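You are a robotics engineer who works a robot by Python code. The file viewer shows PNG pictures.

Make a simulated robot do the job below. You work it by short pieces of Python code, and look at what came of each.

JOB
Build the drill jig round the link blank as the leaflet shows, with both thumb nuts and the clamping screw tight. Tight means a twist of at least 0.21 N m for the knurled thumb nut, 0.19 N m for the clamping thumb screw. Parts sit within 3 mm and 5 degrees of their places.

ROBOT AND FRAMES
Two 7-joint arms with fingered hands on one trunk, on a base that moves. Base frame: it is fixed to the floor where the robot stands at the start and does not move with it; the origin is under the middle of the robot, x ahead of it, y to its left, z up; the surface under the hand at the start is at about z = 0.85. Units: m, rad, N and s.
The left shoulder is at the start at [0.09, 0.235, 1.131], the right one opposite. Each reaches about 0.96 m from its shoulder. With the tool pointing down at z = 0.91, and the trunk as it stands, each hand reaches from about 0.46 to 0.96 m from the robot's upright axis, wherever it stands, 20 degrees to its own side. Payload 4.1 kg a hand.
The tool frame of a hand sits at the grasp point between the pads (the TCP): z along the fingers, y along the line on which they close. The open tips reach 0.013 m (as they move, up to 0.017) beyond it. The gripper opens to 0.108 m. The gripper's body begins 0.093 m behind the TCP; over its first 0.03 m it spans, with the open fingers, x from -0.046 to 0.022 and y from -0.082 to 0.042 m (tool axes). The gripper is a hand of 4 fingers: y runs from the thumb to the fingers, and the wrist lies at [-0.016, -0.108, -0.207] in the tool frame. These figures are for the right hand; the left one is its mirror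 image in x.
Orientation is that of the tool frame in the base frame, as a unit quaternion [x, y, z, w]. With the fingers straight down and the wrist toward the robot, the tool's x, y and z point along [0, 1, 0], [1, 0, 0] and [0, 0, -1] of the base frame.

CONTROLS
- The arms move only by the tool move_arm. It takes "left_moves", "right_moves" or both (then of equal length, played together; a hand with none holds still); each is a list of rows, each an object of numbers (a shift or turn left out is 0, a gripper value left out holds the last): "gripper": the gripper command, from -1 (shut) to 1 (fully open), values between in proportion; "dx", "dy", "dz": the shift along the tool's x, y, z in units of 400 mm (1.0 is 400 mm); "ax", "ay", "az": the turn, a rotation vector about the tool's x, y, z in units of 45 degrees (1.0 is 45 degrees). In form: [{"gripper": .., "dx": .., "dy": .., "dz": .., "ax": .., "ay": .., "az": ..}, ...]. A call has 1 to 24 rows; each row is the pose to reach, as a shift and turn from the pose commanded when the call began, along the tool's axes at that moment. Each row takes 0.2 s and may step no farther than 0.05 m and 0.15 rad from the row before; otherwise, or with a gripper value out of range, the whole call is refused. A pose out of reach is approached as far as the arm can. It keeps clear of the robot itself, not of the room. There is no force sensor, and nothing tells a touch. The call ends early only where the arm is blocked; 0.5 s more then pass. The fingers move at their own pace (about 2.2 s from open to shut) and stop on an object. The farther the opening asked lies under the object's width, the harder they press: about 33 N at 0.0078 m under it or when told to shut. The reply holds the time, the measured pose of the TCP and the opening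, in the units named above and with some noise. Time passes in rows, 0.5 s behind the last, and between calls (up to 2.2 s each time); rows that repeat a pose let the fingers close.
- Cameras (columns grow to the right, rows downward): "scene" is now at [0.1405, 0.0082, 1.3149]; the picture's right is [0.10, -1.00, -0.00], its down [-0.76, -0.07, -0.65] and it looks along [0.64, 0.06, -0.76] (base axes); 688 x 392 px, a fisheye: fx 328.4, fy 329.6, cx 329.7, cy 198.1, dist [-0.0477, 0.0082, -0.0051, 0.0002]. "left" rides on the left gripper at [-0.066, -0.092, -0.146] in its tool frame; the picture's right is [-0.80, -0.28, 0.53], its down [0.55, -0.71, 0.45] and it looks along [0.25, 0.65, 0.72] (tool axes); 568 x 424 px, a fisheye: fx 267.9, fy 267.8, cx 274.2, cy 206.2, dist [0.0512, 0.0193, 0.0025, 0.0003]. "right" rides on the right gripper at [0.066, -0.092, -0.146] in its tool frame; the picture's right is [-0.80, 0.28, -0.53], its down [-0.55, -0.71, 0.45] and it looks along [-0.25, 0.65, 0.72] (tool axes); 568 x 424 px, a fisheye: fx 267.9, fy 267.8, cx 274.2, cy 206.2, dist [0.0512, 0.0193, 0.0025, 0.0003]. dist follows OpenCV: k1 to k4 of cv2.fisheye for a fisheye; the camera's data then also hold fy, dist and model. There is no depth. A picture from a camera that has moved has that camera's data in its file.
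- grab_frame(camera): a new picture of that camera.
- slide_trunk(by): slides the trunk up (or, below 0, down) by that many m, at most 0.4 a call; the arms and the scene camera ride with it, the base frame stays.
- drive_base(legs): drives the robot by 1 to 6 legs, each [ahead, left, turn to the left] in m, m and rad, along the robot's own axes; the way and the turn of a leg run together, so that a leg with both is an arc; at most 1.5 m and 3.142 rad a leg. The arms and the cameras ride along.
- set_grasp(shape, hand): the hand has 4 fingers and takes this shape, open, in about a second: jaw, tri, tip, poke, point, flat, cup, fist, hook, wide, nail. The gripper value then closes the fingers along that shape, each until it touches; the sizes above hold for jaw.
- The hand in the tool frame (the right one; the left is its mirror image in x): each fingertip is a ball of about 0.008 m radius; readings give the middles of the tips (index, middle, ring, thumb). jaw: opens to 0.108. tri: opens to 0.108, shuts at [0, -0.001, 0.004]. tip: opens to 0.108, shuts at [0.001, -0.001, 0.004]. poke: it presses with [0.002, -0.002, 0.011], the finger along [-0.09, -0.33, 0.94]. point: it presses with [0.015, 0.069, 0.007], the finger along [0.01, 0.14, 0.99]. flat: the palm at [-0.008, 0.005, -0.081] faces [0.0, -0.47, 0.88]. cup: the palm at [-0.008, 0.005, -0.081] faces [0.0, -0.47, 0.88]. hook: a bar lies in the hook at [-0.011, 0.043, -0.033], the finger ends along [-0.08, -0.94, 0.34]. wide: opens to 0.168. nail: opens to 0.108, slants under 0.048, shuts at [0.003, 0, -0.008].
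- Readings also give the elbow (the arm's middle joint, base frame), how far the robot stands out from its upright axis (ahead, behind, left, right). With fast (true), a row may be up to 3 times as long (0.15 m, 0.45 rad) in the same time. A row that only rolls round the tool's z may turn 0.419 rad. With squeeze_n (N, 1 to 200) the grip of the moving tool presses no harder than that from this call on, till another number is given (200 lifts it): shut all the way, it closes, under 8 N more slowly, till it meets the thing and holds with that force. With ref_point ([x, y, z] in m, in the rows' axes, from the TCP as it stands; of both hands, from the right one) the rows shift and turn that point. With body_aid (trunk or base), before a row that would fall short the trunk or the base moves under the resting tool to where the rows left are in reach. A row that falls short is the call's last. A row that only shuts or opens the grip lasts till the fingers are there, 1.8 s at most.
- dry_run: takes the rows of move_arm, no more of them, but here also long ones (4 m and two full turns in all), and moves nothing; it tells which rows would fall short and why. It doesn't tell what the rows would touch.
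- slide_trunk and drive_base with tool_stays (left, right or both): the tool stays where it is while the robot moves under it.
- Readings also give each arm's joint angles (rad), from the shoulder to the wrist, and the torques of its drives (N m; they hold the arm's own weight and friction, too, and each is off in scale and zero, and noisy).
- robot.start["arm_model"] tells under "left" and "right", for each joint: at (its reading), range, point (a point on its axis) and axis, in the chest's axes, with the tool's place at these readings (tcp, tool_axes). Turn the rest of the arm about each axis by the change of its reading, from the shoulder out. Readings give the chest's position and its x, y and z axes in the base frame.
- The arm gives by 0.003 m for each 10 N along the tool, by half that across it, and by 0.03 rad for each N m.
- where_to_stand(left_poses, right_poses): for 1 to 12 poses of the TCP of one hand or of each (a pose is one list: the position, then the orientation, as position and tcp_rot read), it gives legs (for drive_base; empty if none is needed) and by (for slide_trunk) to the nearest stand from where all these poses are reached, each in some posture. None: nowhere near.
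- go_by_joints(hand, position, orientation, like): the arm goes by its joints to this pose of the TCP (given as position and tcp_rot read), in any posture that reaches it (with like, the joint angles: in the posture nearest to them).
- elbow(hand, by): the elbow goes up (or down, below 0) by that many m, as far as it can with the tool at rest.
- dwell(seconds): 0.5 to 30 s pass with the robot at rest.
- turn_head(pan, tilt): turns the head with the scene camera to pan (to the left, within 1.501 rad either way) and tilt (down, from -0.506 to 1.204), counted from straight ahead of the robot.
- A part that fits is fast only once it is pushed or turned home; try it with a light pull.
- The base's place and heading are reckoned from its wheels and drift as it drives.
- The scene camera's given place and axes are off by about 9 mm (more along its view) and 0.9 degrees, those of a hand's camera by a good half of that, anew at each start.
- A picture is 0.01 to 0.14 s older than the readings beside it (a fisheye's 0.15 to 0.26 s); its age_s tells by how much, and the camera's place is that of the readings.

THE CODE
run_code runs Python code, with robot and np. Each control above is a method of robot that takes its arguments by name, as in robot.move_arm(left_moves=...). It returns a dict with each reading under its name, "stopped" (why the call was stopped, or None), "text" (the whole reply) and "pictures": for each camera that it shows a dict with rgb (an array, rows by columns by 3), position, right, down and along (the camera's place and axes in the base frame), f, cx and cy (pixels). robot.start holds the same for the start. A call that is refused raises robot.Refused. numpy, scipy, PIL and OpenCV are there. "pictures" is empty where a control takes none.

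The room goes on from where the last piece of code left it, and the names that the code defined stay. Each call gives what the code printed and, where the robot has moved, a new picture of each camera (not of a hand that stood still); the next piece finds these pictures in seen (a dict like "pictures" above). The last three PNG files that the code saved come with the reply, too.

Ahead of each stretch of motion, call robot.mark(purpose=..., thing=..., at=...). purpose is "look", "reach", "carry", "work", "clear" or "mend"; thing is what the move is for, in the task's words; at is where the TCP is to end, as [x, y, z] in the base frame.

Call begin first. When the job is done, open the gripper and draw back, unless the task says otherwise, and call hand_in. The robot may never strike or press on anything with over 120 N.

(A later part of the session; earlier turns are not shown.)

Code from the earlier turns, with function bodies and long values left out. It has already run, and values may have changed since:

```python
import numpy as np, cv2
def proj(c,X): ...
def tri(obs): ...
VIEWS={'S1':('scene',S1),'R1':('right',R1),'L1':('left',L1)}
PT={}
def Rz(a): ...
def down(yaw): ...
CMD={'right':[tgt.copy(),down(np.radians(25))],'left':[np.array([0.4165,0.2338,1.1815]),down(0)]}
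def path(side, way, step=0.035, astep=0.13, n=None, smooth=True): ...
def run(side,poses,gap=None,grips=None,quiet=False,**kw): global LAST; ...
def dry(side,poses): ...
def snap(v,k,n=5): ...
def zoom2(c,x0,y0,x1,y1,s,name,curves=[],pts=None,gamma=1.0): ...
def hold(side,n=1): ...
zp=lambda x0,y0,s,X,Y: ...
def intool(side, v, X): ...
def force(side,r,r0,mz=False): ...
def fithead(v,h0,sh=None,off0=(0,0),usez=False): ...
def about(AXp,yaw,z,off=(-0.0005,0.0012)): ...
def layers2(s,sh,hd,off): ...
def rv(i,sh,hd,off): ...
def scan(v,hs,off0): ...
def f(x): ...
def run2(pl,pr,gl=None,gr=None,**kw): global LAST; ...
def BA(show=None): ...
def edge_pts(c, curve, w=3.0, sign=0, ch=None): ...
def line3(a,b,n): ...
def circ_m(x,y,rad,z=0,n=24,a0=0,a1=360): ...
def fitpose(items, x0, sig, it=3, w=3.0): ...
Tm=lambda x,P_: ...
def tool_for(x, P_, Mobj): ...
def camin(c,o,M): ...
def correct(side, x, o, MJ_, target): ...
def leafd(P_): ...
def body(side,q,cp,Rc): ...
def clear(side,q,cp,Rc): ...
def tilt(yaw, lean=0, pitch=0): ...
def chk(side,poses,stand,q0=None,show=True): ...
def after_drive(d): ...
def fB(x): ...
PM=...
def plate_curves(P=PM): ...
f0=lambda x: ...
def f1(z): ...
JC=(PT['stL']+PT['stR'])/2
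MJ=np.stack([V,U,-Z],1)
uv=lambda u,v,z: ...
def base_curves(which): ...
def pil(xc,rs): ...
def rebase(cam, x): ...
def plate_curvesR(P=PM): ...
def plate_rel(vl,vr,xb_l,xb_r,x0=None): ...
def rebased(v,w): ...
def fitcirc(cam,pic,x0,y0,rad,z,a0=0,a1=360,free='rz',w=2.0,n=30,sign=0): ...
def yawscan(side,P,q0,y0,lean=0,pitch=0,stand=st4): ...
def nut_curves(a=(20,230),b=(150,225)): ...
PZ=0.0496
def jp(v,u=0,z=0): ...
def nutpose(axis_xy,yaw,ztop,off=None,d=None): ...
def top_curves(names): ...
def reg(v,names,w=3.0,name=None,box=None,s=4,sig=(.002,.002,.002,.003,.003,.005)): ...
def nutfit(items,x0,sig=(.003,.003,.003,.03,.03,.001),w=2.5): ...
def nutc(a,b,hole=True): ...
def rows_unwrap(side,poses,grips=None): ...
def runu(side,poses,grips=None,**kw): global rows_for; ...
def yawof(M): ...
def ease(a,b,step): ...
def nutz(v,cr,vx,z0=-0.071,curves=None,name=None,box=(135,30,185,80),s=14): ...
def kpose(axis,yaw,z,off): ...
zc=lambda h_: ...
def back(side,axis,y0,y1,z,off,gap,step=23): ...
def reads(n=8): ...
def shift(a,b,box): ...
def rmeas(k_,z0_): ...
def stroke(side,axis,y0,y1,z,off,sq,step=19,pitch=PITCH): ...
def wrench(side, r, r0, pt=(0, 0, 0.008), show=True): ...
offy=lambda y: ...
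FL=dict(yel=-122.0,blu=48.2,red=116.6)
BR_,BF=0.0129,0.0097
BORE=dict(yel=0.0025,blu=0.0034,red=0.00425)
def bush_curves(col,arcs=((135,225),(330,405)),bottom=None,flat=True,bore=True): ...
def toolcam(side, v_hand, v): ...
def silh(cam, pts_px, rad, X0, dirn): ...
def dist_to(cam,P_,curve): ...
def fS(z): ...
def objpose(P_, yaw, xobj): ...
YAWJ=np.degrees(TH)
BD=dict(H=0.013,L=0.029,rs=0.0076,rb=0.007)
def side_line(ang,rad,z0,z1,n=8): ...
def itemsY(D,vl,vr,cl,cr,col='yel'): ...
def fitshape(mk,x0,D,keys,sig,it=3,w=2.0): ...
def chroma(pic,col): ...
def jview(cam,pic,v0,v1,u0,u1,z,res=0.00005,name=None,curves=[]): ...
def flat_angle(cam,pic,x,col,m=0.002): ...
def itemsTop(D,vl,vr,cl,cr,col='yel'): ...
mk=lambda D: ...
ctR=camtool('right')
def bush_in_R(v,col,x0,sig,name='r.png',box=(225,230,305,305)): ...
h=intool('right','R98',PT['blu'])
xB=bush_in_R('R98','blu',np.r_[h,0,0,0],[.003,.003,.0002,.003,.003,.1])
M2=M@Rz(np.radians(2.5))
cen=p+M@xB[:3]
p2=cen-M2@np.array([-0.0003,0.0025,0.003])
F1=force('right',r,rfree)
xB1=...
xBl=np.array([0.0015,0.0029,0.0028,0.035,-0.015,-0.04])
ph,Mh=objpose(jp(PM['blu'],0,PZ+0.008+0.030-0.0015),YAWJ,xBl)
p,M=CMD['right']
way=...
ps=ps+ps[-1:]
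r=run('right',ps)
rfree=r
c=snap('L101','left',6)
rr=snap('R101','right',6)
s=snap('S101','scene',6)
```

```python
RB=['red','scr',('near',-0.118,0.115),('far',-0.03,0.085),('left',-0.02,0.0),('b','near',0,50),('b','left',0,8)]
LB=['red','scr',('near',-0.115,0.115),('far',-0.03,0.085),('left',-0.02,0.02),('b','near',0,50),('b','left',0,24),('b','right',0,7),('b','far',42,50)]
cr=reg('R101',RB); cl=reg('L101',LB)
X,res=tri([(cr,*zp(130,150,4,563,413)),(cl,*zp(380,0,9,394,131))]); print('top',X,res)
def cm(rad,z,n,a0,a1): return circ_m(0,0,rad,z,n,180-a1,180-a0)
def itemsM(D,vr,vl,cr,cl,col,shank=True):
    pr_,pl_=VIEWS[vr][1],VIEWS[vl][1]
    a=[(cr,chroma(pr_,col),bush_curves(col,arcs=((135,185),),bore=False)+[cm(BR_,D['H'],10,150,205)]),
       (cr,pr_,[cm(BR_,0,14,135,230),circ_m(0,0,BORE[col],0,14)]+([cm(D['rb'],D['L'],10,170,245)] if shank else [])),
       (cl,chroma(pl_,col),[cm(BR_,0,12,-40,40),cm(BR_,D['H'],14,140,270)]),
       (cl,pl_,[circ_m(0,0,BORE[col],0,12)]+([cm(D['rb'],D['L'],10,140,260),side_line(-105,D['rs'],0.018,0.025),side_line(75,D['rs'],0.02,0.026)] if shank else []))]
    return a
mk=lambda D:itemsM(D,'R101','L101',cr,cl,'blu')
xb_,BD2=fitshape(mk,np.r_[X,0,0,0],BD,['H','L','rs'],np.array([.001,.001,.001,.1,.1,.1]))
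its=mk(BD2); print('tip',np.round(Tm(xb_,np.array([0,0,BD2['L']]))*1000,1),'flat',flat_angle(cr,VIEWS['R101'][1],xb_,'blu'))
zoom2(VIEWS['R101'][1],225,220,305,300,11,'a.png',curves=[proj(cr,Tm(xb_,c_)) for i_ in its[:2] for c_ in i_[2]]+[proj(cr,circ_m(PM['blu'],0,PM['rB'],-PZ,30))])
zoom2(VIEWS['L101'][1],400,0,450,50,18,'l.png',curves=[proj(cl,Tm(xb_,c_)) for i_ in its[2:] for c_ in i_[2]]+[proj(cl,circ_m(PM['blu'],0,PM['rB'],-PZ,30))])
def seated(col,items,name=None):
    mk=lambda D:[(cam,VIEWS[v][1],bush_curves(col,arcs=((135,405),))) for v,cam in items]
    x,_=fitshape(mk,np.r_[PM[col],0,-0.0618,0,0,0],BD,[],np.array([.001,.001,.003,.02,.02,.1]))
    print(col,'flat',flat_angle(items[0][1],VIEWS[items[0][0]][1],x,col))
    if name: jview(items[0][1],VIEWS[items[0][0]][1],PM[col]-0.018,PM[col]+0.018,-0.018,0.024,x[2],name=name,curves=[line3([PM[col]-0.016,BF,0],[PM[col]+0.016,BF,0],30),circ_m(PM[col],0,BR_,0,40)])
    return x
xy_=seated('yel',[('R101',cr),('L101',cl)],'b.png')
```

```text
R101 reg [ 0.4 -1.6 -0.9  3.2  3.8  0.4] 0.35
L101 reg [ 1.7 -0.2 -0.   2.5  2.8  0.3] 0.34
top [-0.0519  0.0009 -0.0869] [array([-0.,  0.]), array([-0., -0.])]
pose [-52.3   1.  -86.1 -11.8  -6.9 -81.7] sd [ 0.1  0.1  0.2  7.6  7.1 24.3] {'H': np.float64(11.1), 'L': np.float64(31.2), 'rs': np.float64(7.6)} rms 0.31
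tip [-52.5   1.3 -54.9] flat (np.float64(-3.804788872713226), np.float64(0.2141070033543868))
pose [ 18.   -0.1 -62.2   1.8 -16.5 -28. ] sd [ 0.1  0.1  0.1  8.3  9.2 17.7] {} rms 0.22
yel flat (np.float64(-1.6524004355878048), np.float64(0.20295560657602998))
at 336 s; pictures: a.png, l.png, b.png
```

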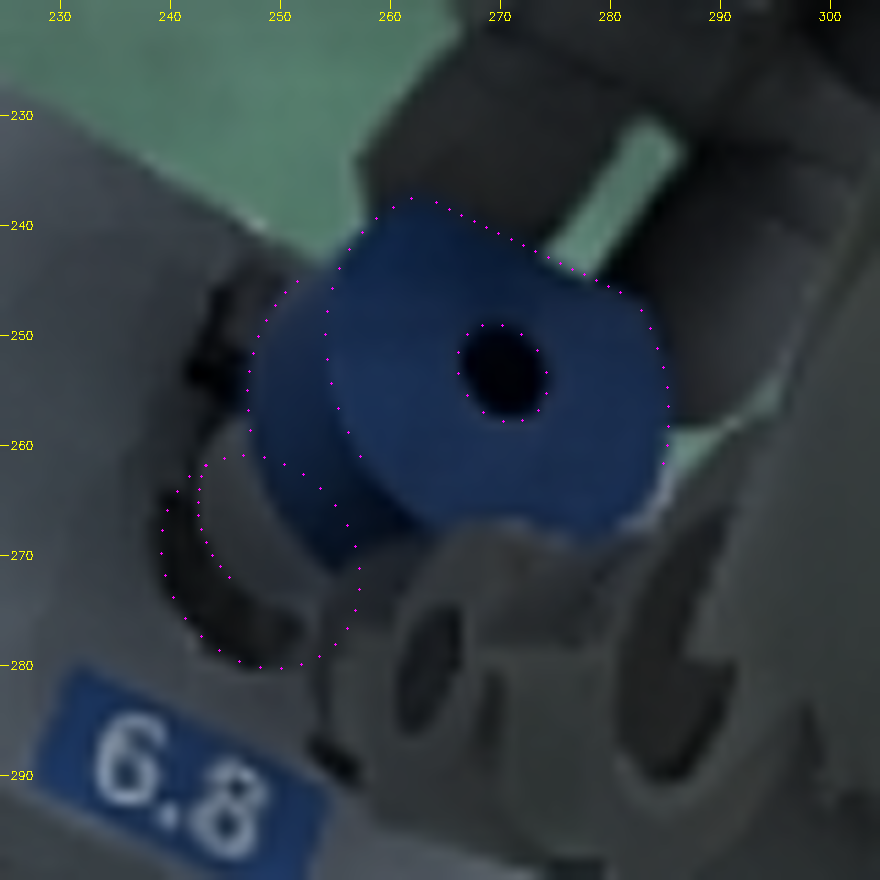

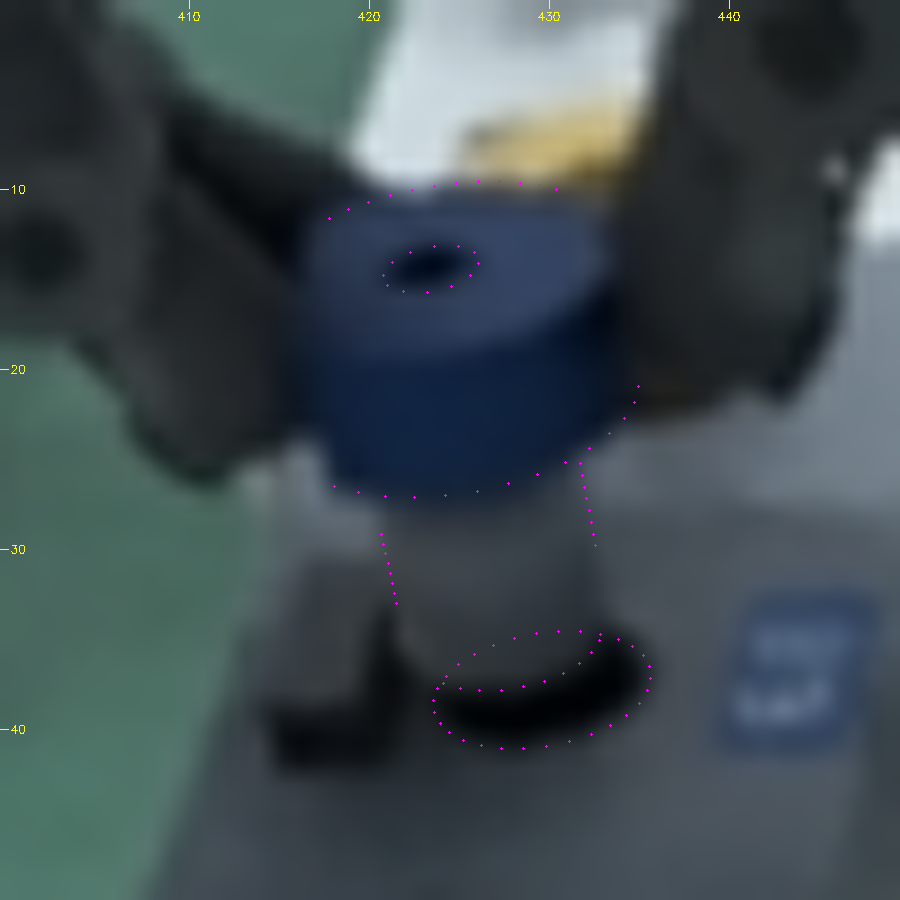

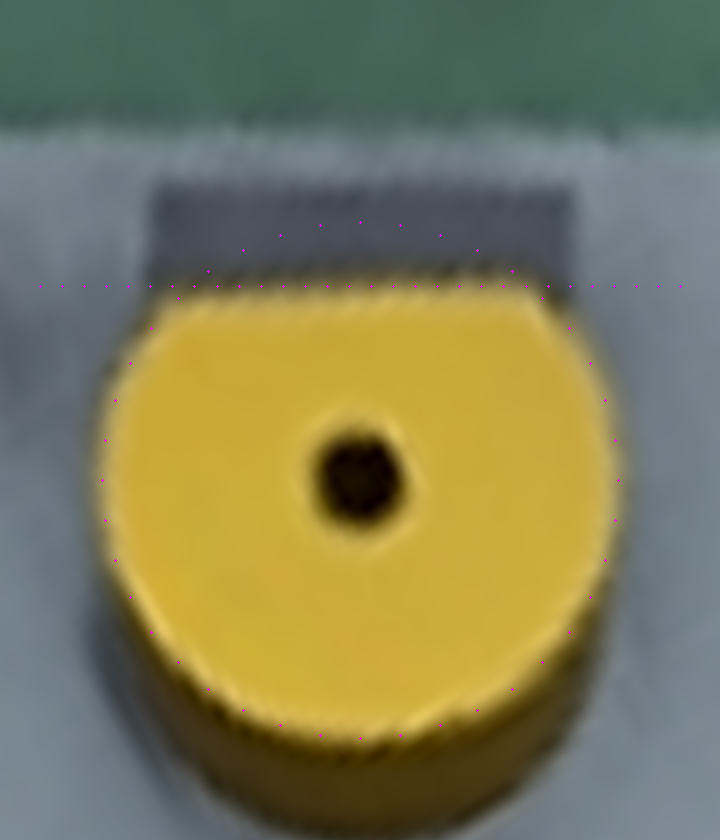

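```python
xm=xb_.copy(); xm[5]=np.radians(-4.4); xm[2]=-0.0864
pA,MA=correct('right',xm,JC,MJ,np.array([PM['blu'],0,-0.085,0,0,0]))
r=run('right',[(pA,MA),(pA-[0,0,0.002],MA),(pA-[0,0,0.006],MA),(pA-[0,0,0.0105],MA),(pA-[0,0,0.0105],MA)])
print(force('right',r,rfree))
c=snap('L102','left',5); rr=snap('R102','right',5)
cr=reg('R102',RB); cl=reg('L102',LB)
mk=lambda D:itemsM(D,'R102','L102',cr,cl,'blu',False)
xb_,_=fitshape(mk,np.r_[PM['blu'],0,-0.0745,0,0,0],BD,[],np.array([.002,.002,.002,.05,.05,.1]),w=2.5); print(flat_angle(cr,VIEWS['R102'][1],xb_,'blu'))
its=mk(BD)
zoom2(VIEWS['R102'][1],225,220,305,300,11,'a.png',curves=[proj(cr,Tm(xb_,c_)) for i_ in its[:2] for c_ in i_[2]])
zoom2(VIEWS['L102'][1],400,0,450,50,18,'l.png',curves=[proj(cl,Tm(xb_,c_)) for i_ in its[2:] for c_ in i_[2]])
```

```text
t 337.9 stop None cmd [ 0.4055 -0.0487  0.9492] read-cmd mm [1.7 0.6 0.1] mrad [-1.2  3.3 -4.2] gap 0.0161 tq [19.26, 5.19, 9.3, 2.33, -1.66, 0.58, 0.09]
[-0.1 -0.6  0.4]
R102 reg [ 0.9 -0.2 -2.7  3.   7.3  1.1] 0.42
L102 reg [ 1.8 -0.1  0.1  2.2  2.1  0.3] 0.32
pose [-51.4  -0.8 -74.1  27.7 -57.3 -31.5] sd [ 0.1  0.2  0.2 15.6 11.3 25.4] {} rms 0.32
(np.float64(-2.301367221675358), np.float64(0.21593443389578942))
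at 338 s; pictures: scene, right, a.png, l.png
```

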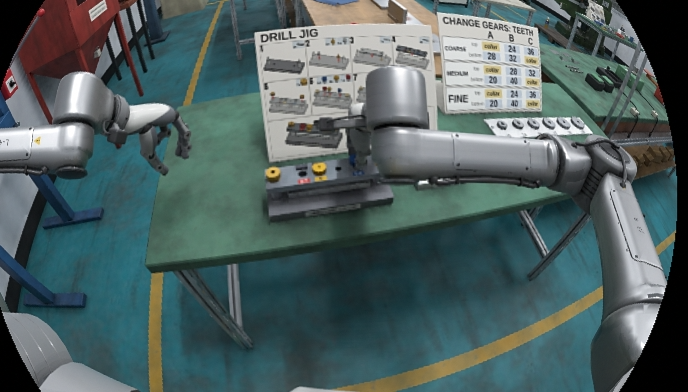

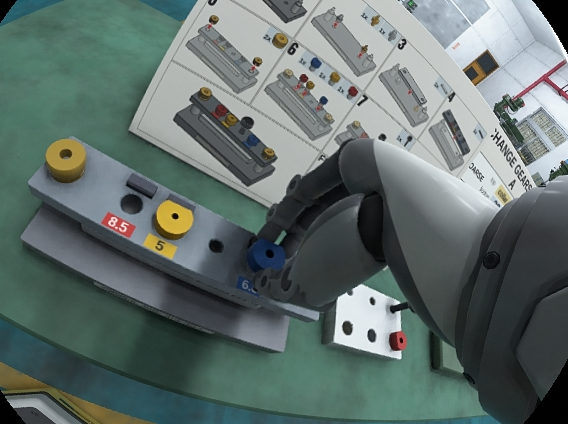

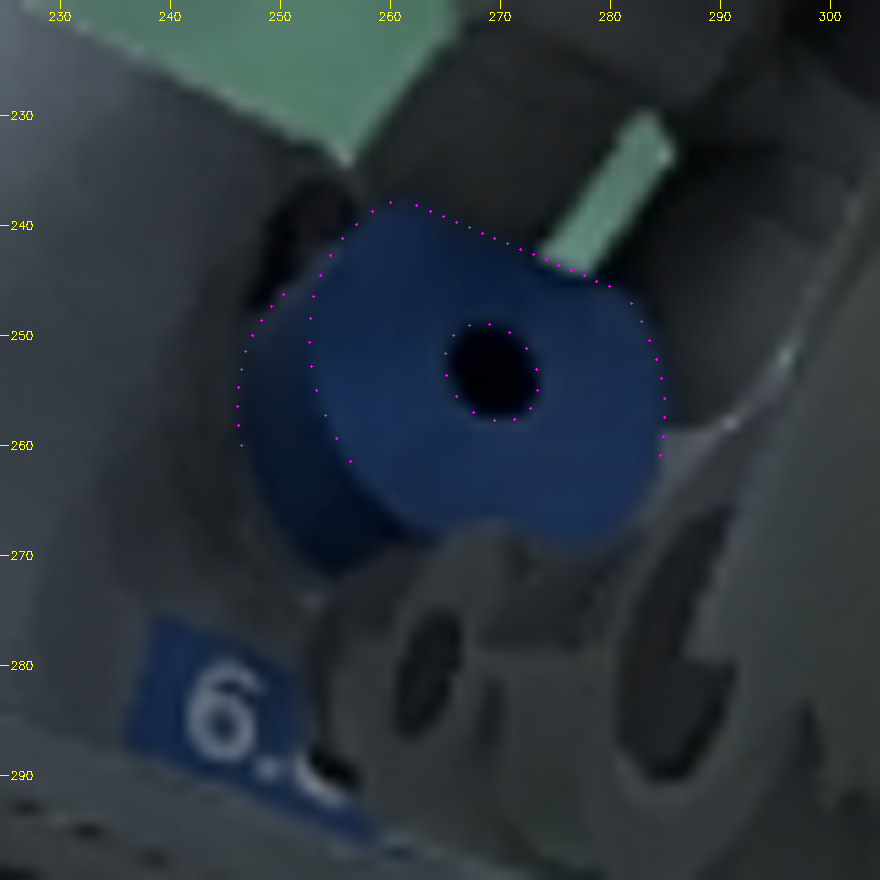

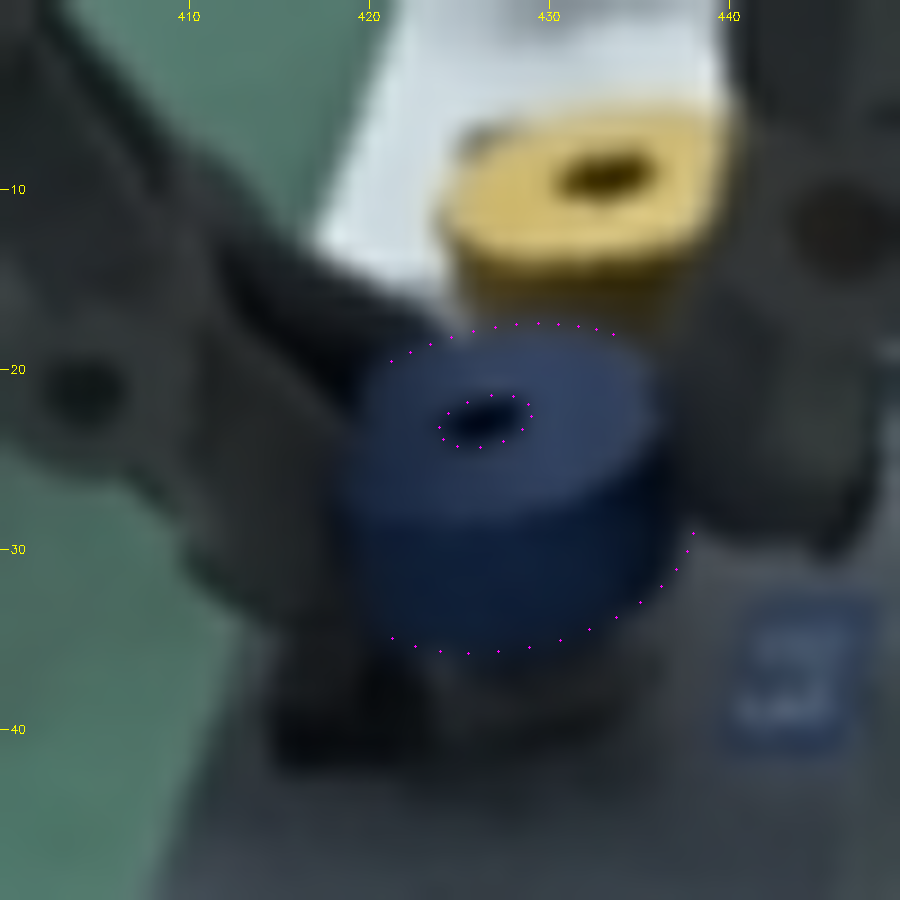

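```python
xm=np.array([PM['blu']+0.0016,-0.0006,-0.0741,0.008,-0.02,np.radians(-2.6)])
pA,MA=correct('right',xm,JC,MJ,np.array([PM['blu'],0,-0.0695,0,0,0]))
r=run('right',[(pA+[0,0,0.0025],MA),(pA,MA),(pA,MA)]); F=force('right',r,rfree); print(F)
if F[2]<5: r=run('right',hold('right',2),gap=0.032)
c=snap('L103','left',5); rr=snap('R103','right',5)
cr=reg('R103',RB); cl=reg('L103',LB)
cu=bush_curves('blu',arcs=((130,410),))
zoom2(VIEWS['R103'][1],225,220,305,300,11,'a.png',curves=[proj(cr,Tm(np.r_[PM['blu'],0,-0.062,0,0,0],c_)) for c_ in cu])
zoom2(VIEWS['L103'][1],400,0,450,50,18,'l.png',curves=[proj(cl,Tm(np.r_[PM['blu'],0,-0.062,0,0,0],c_)) for c_ in cu])
xbl_=seated('blu',[('R103',cr),('L103',cl)],'b.png')
```

```text
t 339.0 stop None cmd [ 0.4063 -0.05    0.9445] read-cmd mm [0.9 0.6 2.2] mrad [-1.8 -1.  -1.3] gap 0.0163 tq [19.38, 5.66, 9.3, 2.58, -1.86, 0.47, 0.04]
[ 0.4  0.2 -1. ]
t 340.5 stop None cmd [ 0.4063 -0.05    0.9445] read-cmd mm [1.1 0.6 2.5] mrad [-1.8 -1.  -1.3] gap 0.0311 tq [19.07, 5.19, 9.02, 2.24, -1.61, 0.39, 0.04]
R103 reg [-0.3  0.6 -1.1  1.7  0.   0.7] 0.44
L103 reg [ 1.8 -0.1 -0.1  2.3  2.6  0.5] 0.39
pose [-53.4   0.  -62.    7.9  -9.4 -16.4] sd [ 0.1  0.1  0.2  9.4  8.7 20.9] {} rms 0.33
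blu flat (np.float64(0.6192634906750955), np.float64(0.20884668239022472))
at 341 s; pictures: scene, right, a.png, l.png, b.png
```

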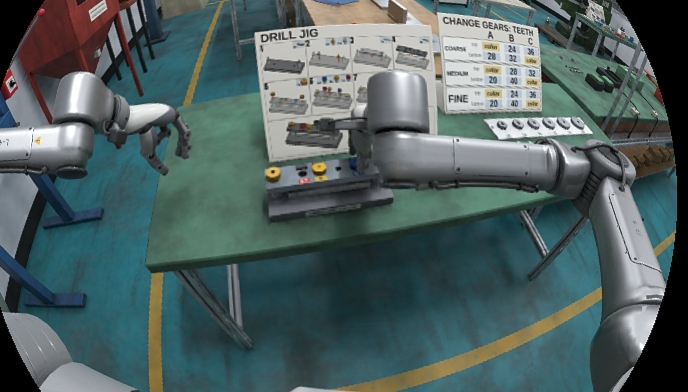

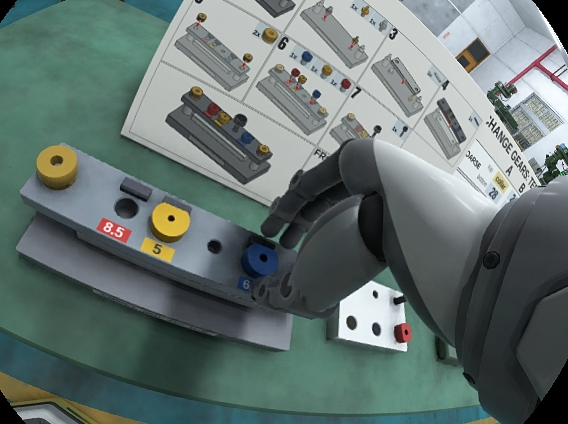

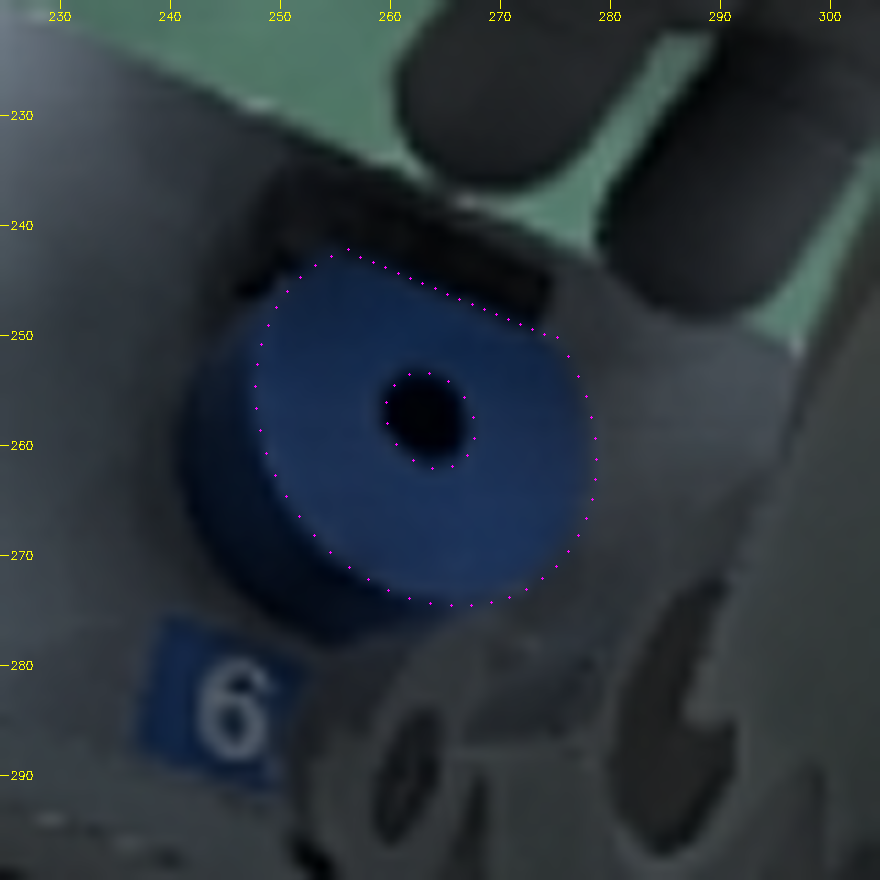

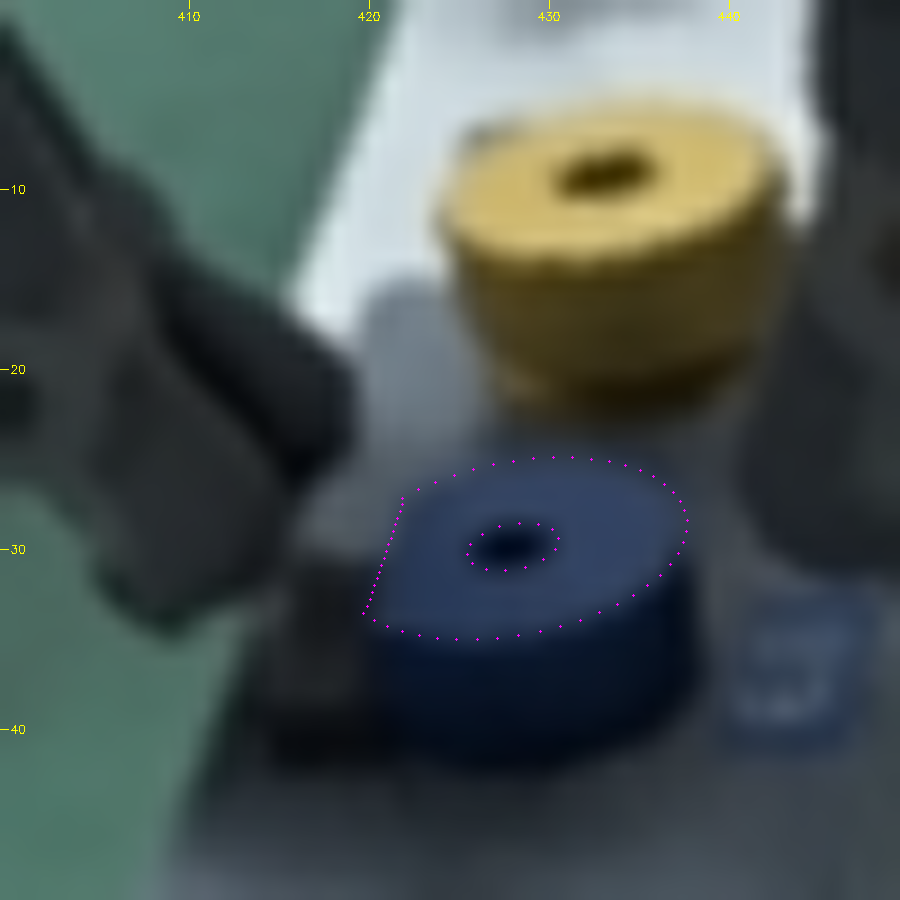

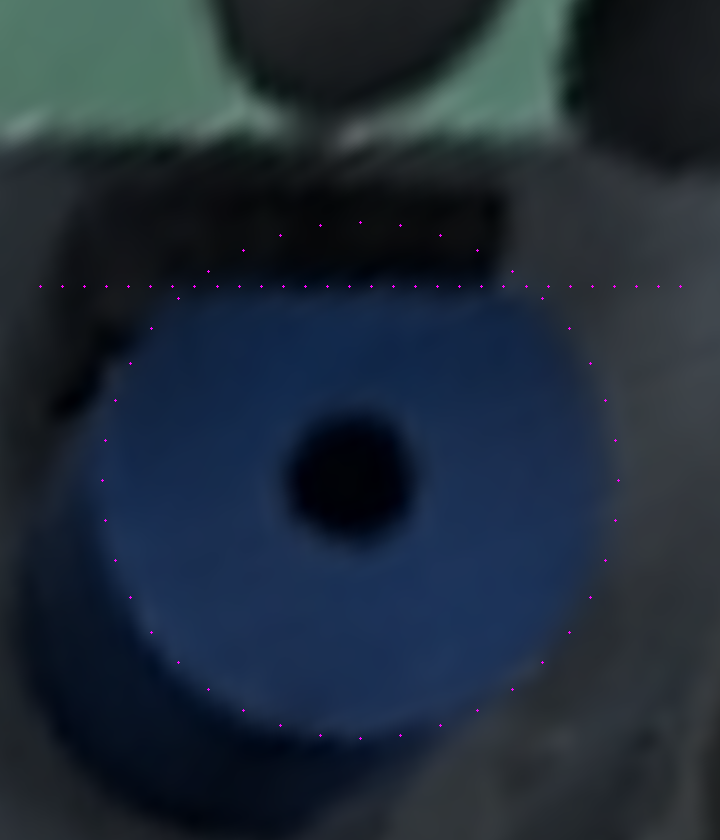

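```python
p,M=CMD['right']; offBR=np.array([-0.0003,0.003,0.0])
phR,MhR=kpose(PT['red'],FL['red']-1,PT['red'][2]+0.024,offBR)
way=[(p+[0,0,0.026],M),(np.array([0.425,-0.12,0.978]),down(np.radians(45))),(phR+[-0.008,0.02,0.05],down(np.radians(103))),(phR+[0,0,0.02],MhR),(phR,MhR)]
ps=path('right',way,step=0.03,astep=0.14); ps=ps+ps[-1:]; print(len(ps)); d=dry('right',ps)
if 'every row' in d['text']:
    robot.mark(purpose='reach',thing='red bush',at=PT['red'].tolist())
    r=run('right',ps,gap=0.036); rfree=r; print(r['right_joint angles'])
    c=snap('R104','right',6); h=intool('right','R104',PT['red']); print(h)
    xB=bush_in_R('R104','red',np.r_[h,0,0,0],[.003,.003,.0002,.003,.003,.1])
```

```text
17
every row is in reach
right fingertips at the last pose, as now bent (base frame): [[0.461, -0.265, 0.904], [0.478, -0.256, 0.904], [0.508, -0.278, 0.968], [0.493, -0.304, 0.905]]
t 344.9 stop None cmd [ 0.4803 -0.2828  0.9062] read-cmd mm [-0.   1.   2.8] mrad [ 2.8 -3.5 -3.4] gap 0.0344 tq [23.41, 9.58, 8.5, 1.53, -0.14, 0.26, 0.07]
[1.21, 0.894, -1.035, 1.253, 2.073, -1.518, -1.442]
[-0.0016  0.0061  0.0273]
pose [  0.6   4.5  27.4   0.8  -0.4 -38.5] sd [ 0.1  0.2  0.2  3.1  3.  26.3] {} rms 0.33
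flat (np.float64(-2.1216364151007774), np.float64(0.2704136356365896))
at 345 s; pictures: scene, right, r.png
```

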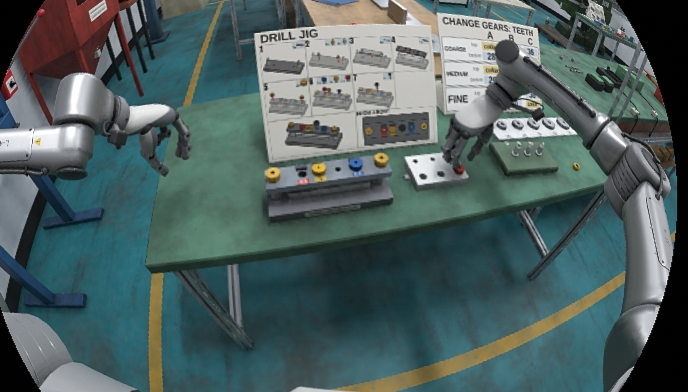

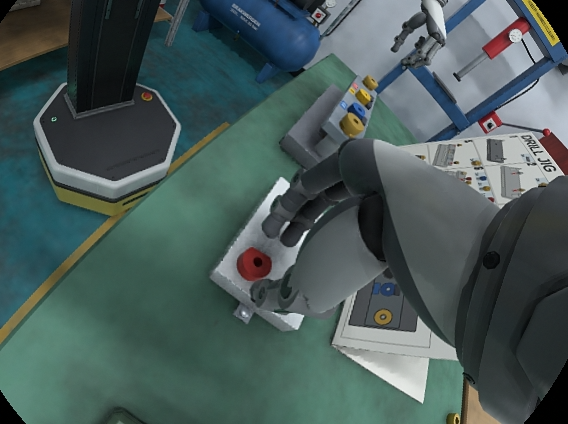

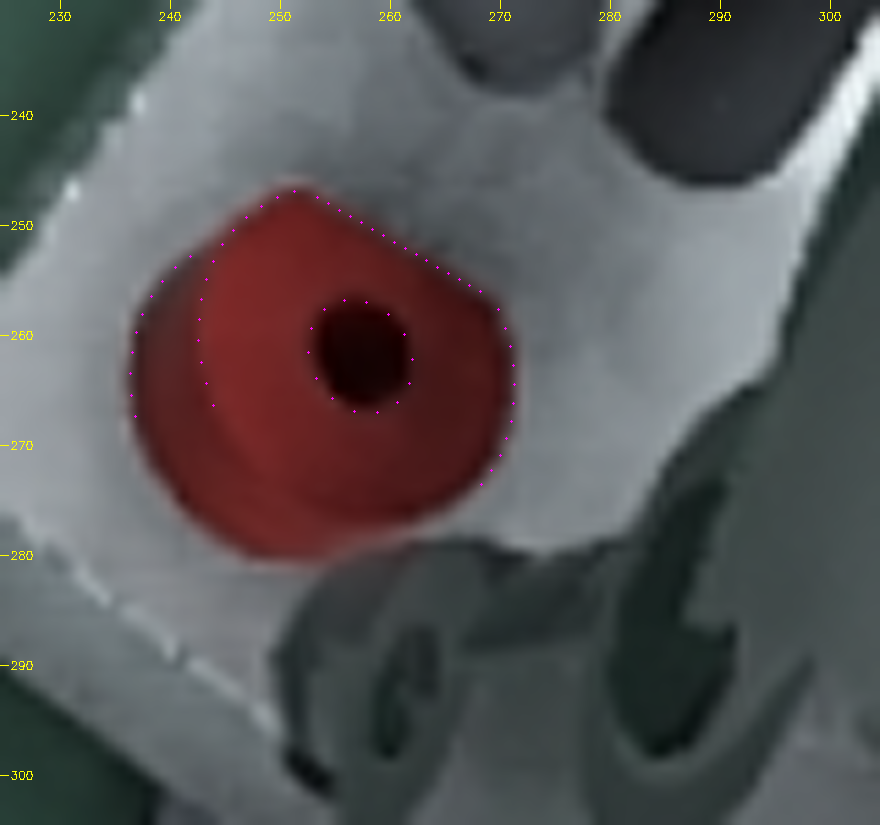

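```python
p,M=CMD['right']; M2=M@Rz(np.radians(-2.1)); cen=p+M@xB[:3]; p2=cen-M2@np.array([-0.0012,0.0027,0.003])
r=run('right',path('right',[(p2+[0,0,0.015],M2),(p2,M2)],step=0.01),gap=0.033); F1=force('right',r,rfree); print(F1)
r=run('right',hold('right',2),gap=0.017,squeeze_n=10); print(force('right',r,rfree),r['right_fingertips'])
c=snap('R105','right',4); xB1=bush_in_R('R105','red',np.r_[-0.0008,0.0025,0.003,0,0,0],[.003,.003,.001,.03,.03,.1],name='a.png',box=(235,220,315,295))
robot.mark(purpose='carry',thing='red bush',at=jp(PM['red'],0,0.07).tolist())
r=run('right',[(p2+[0,0,h_],M2) for h_ in(0.003,0.009,0.017,0.028,0.042,0.056,0.064,0.064)]); print(force('right',r,rfree),r['right_fingertips'])
c=snap('R106','right',5); xB2=bush_in_R('R106','red',xB1,[.003,.003,.001,.05,.05,.1],box=(235,220,315,295))
```

```text
t 345.9 stop None cmd [ 0.478  -0.282   0.8818] read-cmd mm [-0.8  2.6  2.2] mrad [ 3.9  1.  -2.7] gap 0.0328 tq [21.19, 9.83, 7.55, 1.39, -0.5, 0.22, 0.01]
[-0.2  0.7  3.3]
t 347.4 stop None cmd [ 0.478  -0.282   0.8818] read-cmd mm [-0.3  0.6  2.5] mrad [ 0.5 -1.9 -0.8] gap 0.0189 tq [21.19, 7.91, 7.69, 2.62, 0.01, 0.28, 0.06]
[ 1.  -1.6  3.6] [[0.0092, 0.0171, 0.0027], [-0.0093, 0.0159, 0.0047], [-0.0269, -0.007, -0.0668], [0.0007, -0.0175, 0.0031]]
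pose [ -0.3   3.7   3.2  50.5 -22.1  60.9] sd [ 0.3  0.5  0.7 18.2 13.  26.3] {} rms 0.34
flat (np.float64(1.4883032261234523), np.float64(0.28680504798191314))
t 349.5 stop None cmd [ 0.478  -0.282   0.9458] read-cmd mm [-1.6  1.3  1.1] mrad [ 0.5 -1.9 -0.8] gap 0.0199 tq [23.09, 9.16, 9.33, 0.96, -0.05, 0.38, 0.04]
[-0.5 -0.4 -0.1] [[0.0092, 0.0171, 0.0027], [-0.0093, 0.0159, 0.0047], [-0.0269, -0.0053, -0.0708], [-0.0001, -0.0171, 0.0033]]
pose [-0.1  4.   2.9 67.6 -0.9 -7.2] sd [ 0.3  0.5  0.7 17.8 13.  27.4] {} rms 0.33
flat (np.float64(0.3531151919710781), np.float64(0.3252320738855883))
at 350 s; pictures: scene, right, a.png, r.png
```

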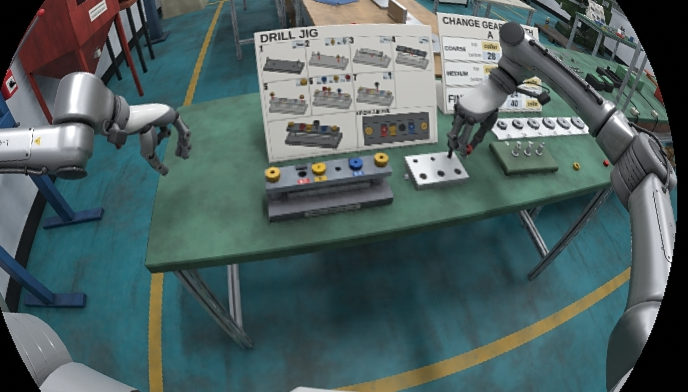

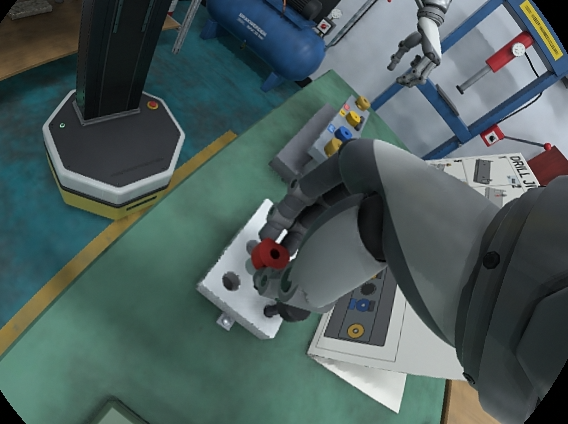

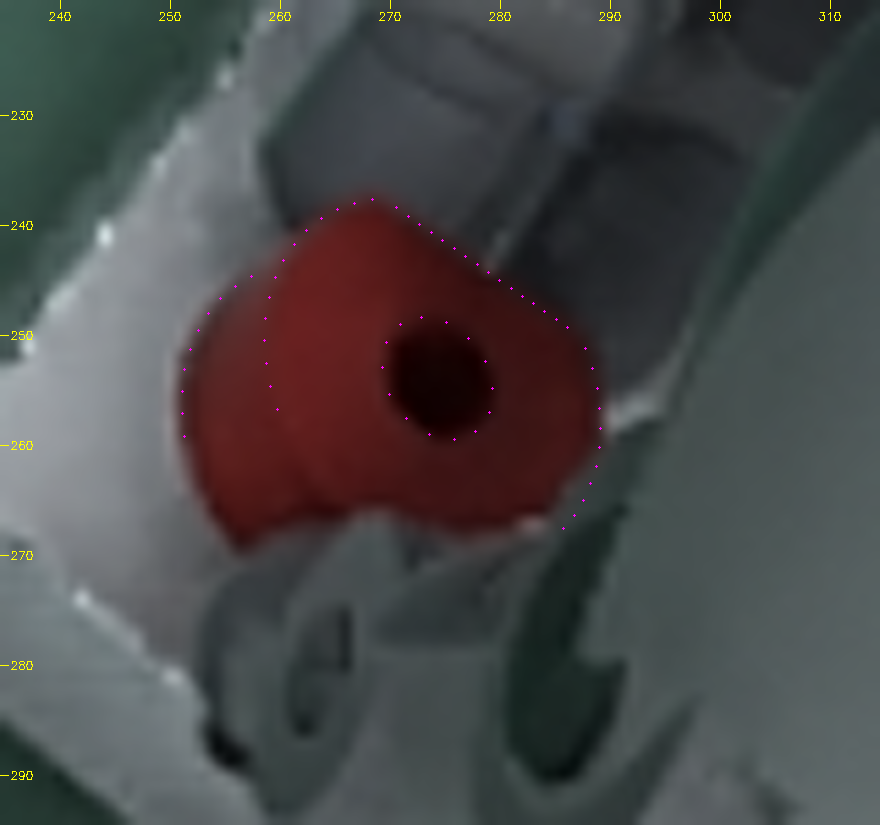

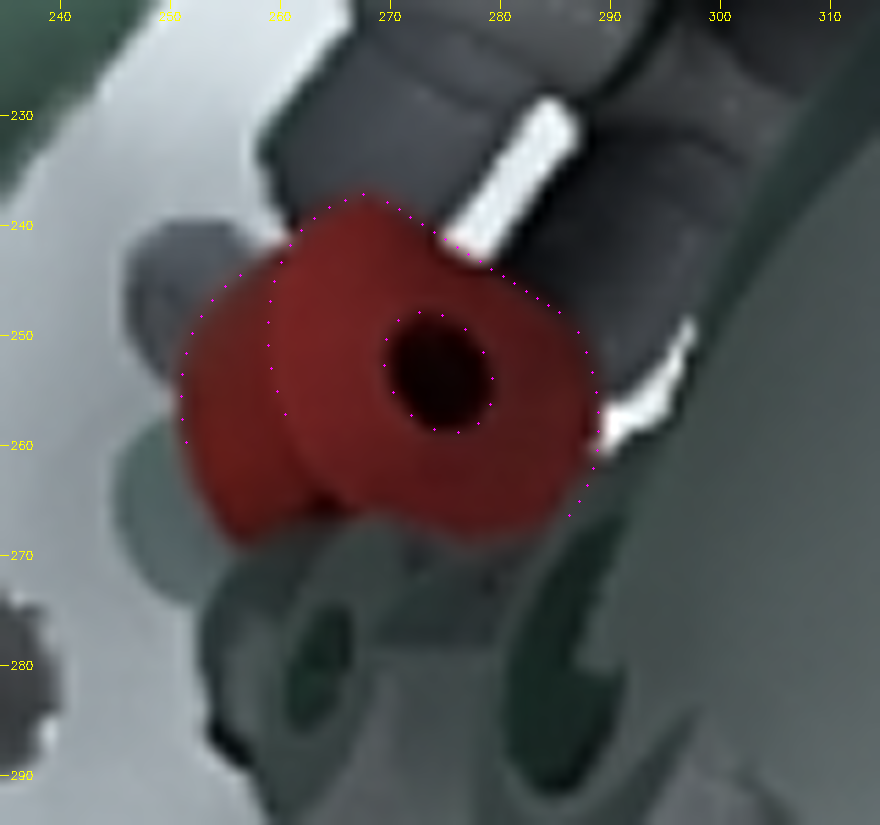

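```python
xRd=np.array([-0.0001,0.004,0.0029,0.055,0.01,0.0])
ph,Mh=objpose(jp(PM['red']-0.0005,0,PZ+0.008+0.031-0.0005),YAWJ,xRd)
p,M=CMD['right']
way=[(p+[-0.015,0.04,0.03],down(np.radians(100))),(np.r_[jp(-0.08)[:2],0.985],down(np.radians(50))),(np.r_[jp(0.03)[:2],0.982],tilt(21,0,-2)),(ph+[0,0,0.01],Mh),(ph,Mh)]
ps=path('right',way,step=0.032,astep=0.14); ps=ps+ps[-1:]; print(len(ps)); d=dry('right',ps)
if 'every row' in d['text']:
    r=run('right',ps); rfree=r; print(r['right_joint angles'],r['right_fingertips'])
    c=snap('L107','left',6); rr=snap('R107','right',6)
    RB2=[('near',-0.115,0.115),('far',0.075,0.115),('left',-0.02,0.0),('b','near',0,50),('b','left',0,8)]
    LB2=[('near',-0.115,0.115),('far',0.07,0.09),('left',-0.02,0.02),('b','near',0,50),('b','left',0,24),('b','right',0,7),('b','far',42,50)]
    cr=reg('R107',RB2,name='r.png',box=(100,130,400,400),s=3); cl=reg('L107',LB2,name='l.png',box=(360,10,490,190),s=5)
```

```text
16
every row is in reach
right fingertips at the last pose, as now bent (base frame): [[0.389, 0.067, 0.962], [0.394, 0.05, 0.962], [0.375, 0.026, 1.036], [0.36, 0.049, 0.961]]
t 354.0 stop None cmd [0.3742 0.0525 0.9631] read-cmd mm [2.7 1.1 1.5] mrad [ 4.5 -0.   1.4] gap 0.0196 tq [19.59, 5.24, 9.36, 1.7, -1.63, 0.3, 0.02]
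[1.395, 0.524, -1.365, 2.084, 0.716, -1.504, 1.581] [[0.0092, 0.0171, 0.0027], [-0.0093, 0.0159, 0.0047], [-0.0269, -0.0053, -0.0708], [-0.0001, -0.0171, 0.0033]]
R107 reg [ 0.7 -1.3 -0.2  3.1  1.7  2.2] 0.3
L107 reg [ 1.6 -0.8 -0.7  3.   1.4  1.7] 0.33
at 354 s; pictures: scene, right, r.png, l.png
```

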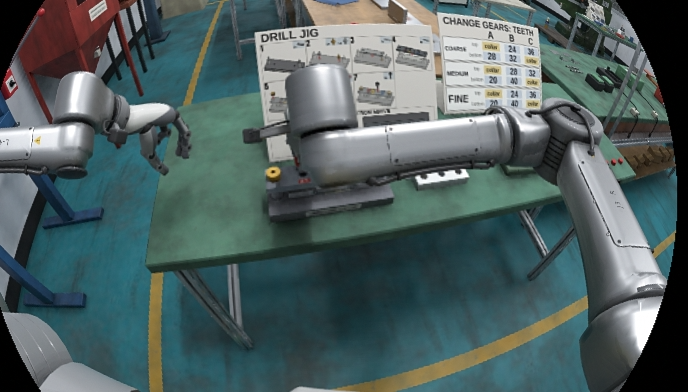

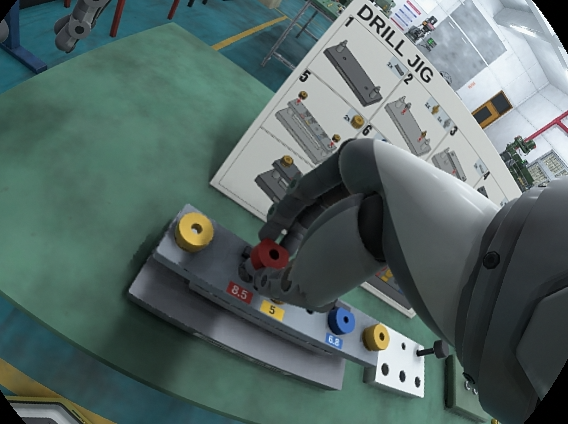

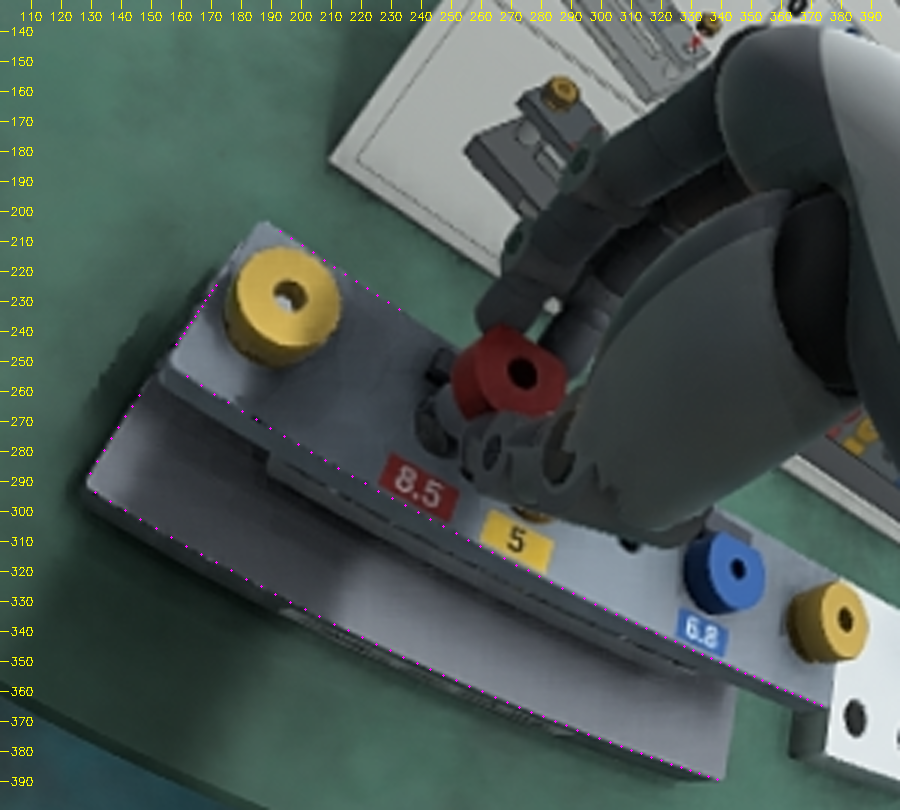

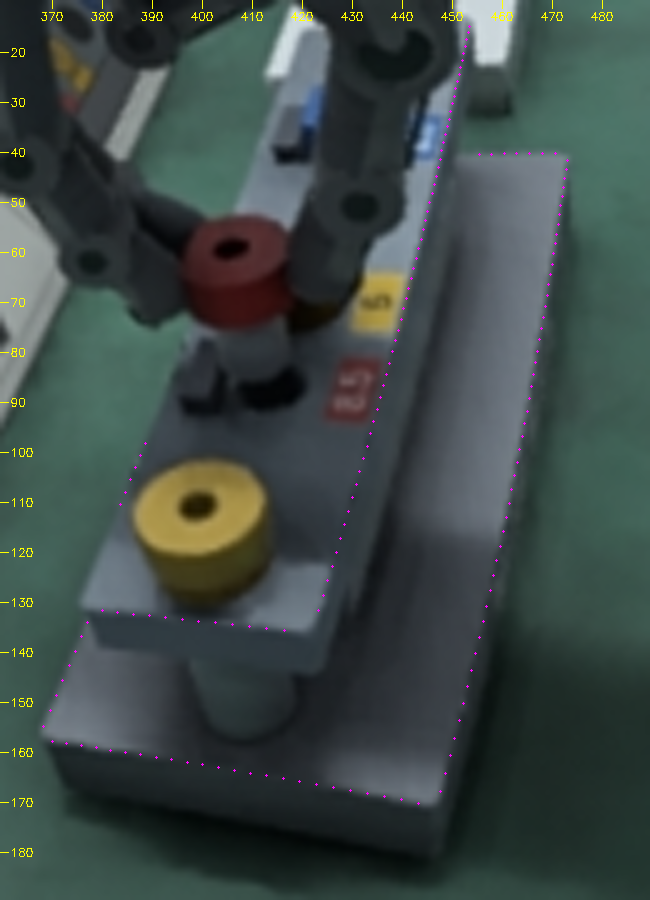

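```python
X,res=tri([(cr,*zp(100,130,3,522,373)),(cl,*zp(360,10,5,231,248))]); print('top',X,res)
mk=lambda D:itemsM(D,'R107','L107',cr,cl,'red')
xb_,BD2=fitshape(mk,np.r_[X,0,0,0],BD,['H','L','rs'],np.array([.001,.001,.001,.1,.1,.1]))
its=mk(BD2); print('tip',np.round(Tm(xb_,np.array([0,0,BD2['L']]))*1000,1),'flat',flat_angle(cr,VIEWS['R107'][1],xb_,'red'))
zoom2(VIEWS['R107'][1],225,220,305,300,11,'a.png',curves=[proj(cr,Tm(xb_,c_)) for i_ in its[:2] for c_ in i_[2]]+[proj(cr,circ_m(PM['red'],0,PM['rB'],-PZ,30))])
zoom2(VIEWS['L107'][1],385,45,435,100,16,'l.png',curves=[proj(cl,Tm(xb_,c_)) for i_ in its[2:] for c_ in i_[2]]+[proj(cl,circ_m(PM['red'],0,PM['rB'],-PZ,30))])
```

```text
top [ 0.0501  0.001  -0.0893] [array([ 0., -0.]), array([0., 0.])]
pose [ 49.6   1.5 -88.5 -20.1  -0.7 -24.1] sd [ 0.1  0.2  0.2  8.3  8.  23.2] {'H': np.float64(11.4), 'L': np.float64(31.4), 'rs': np.float64(8.4)} rms 0.35
tip [ 49.6   2.1 -57.2] flat (np.float64(0.17364630810081827), np.float64(0.23319658683525107))
at 354 s; pictures: a.png, l.png
```

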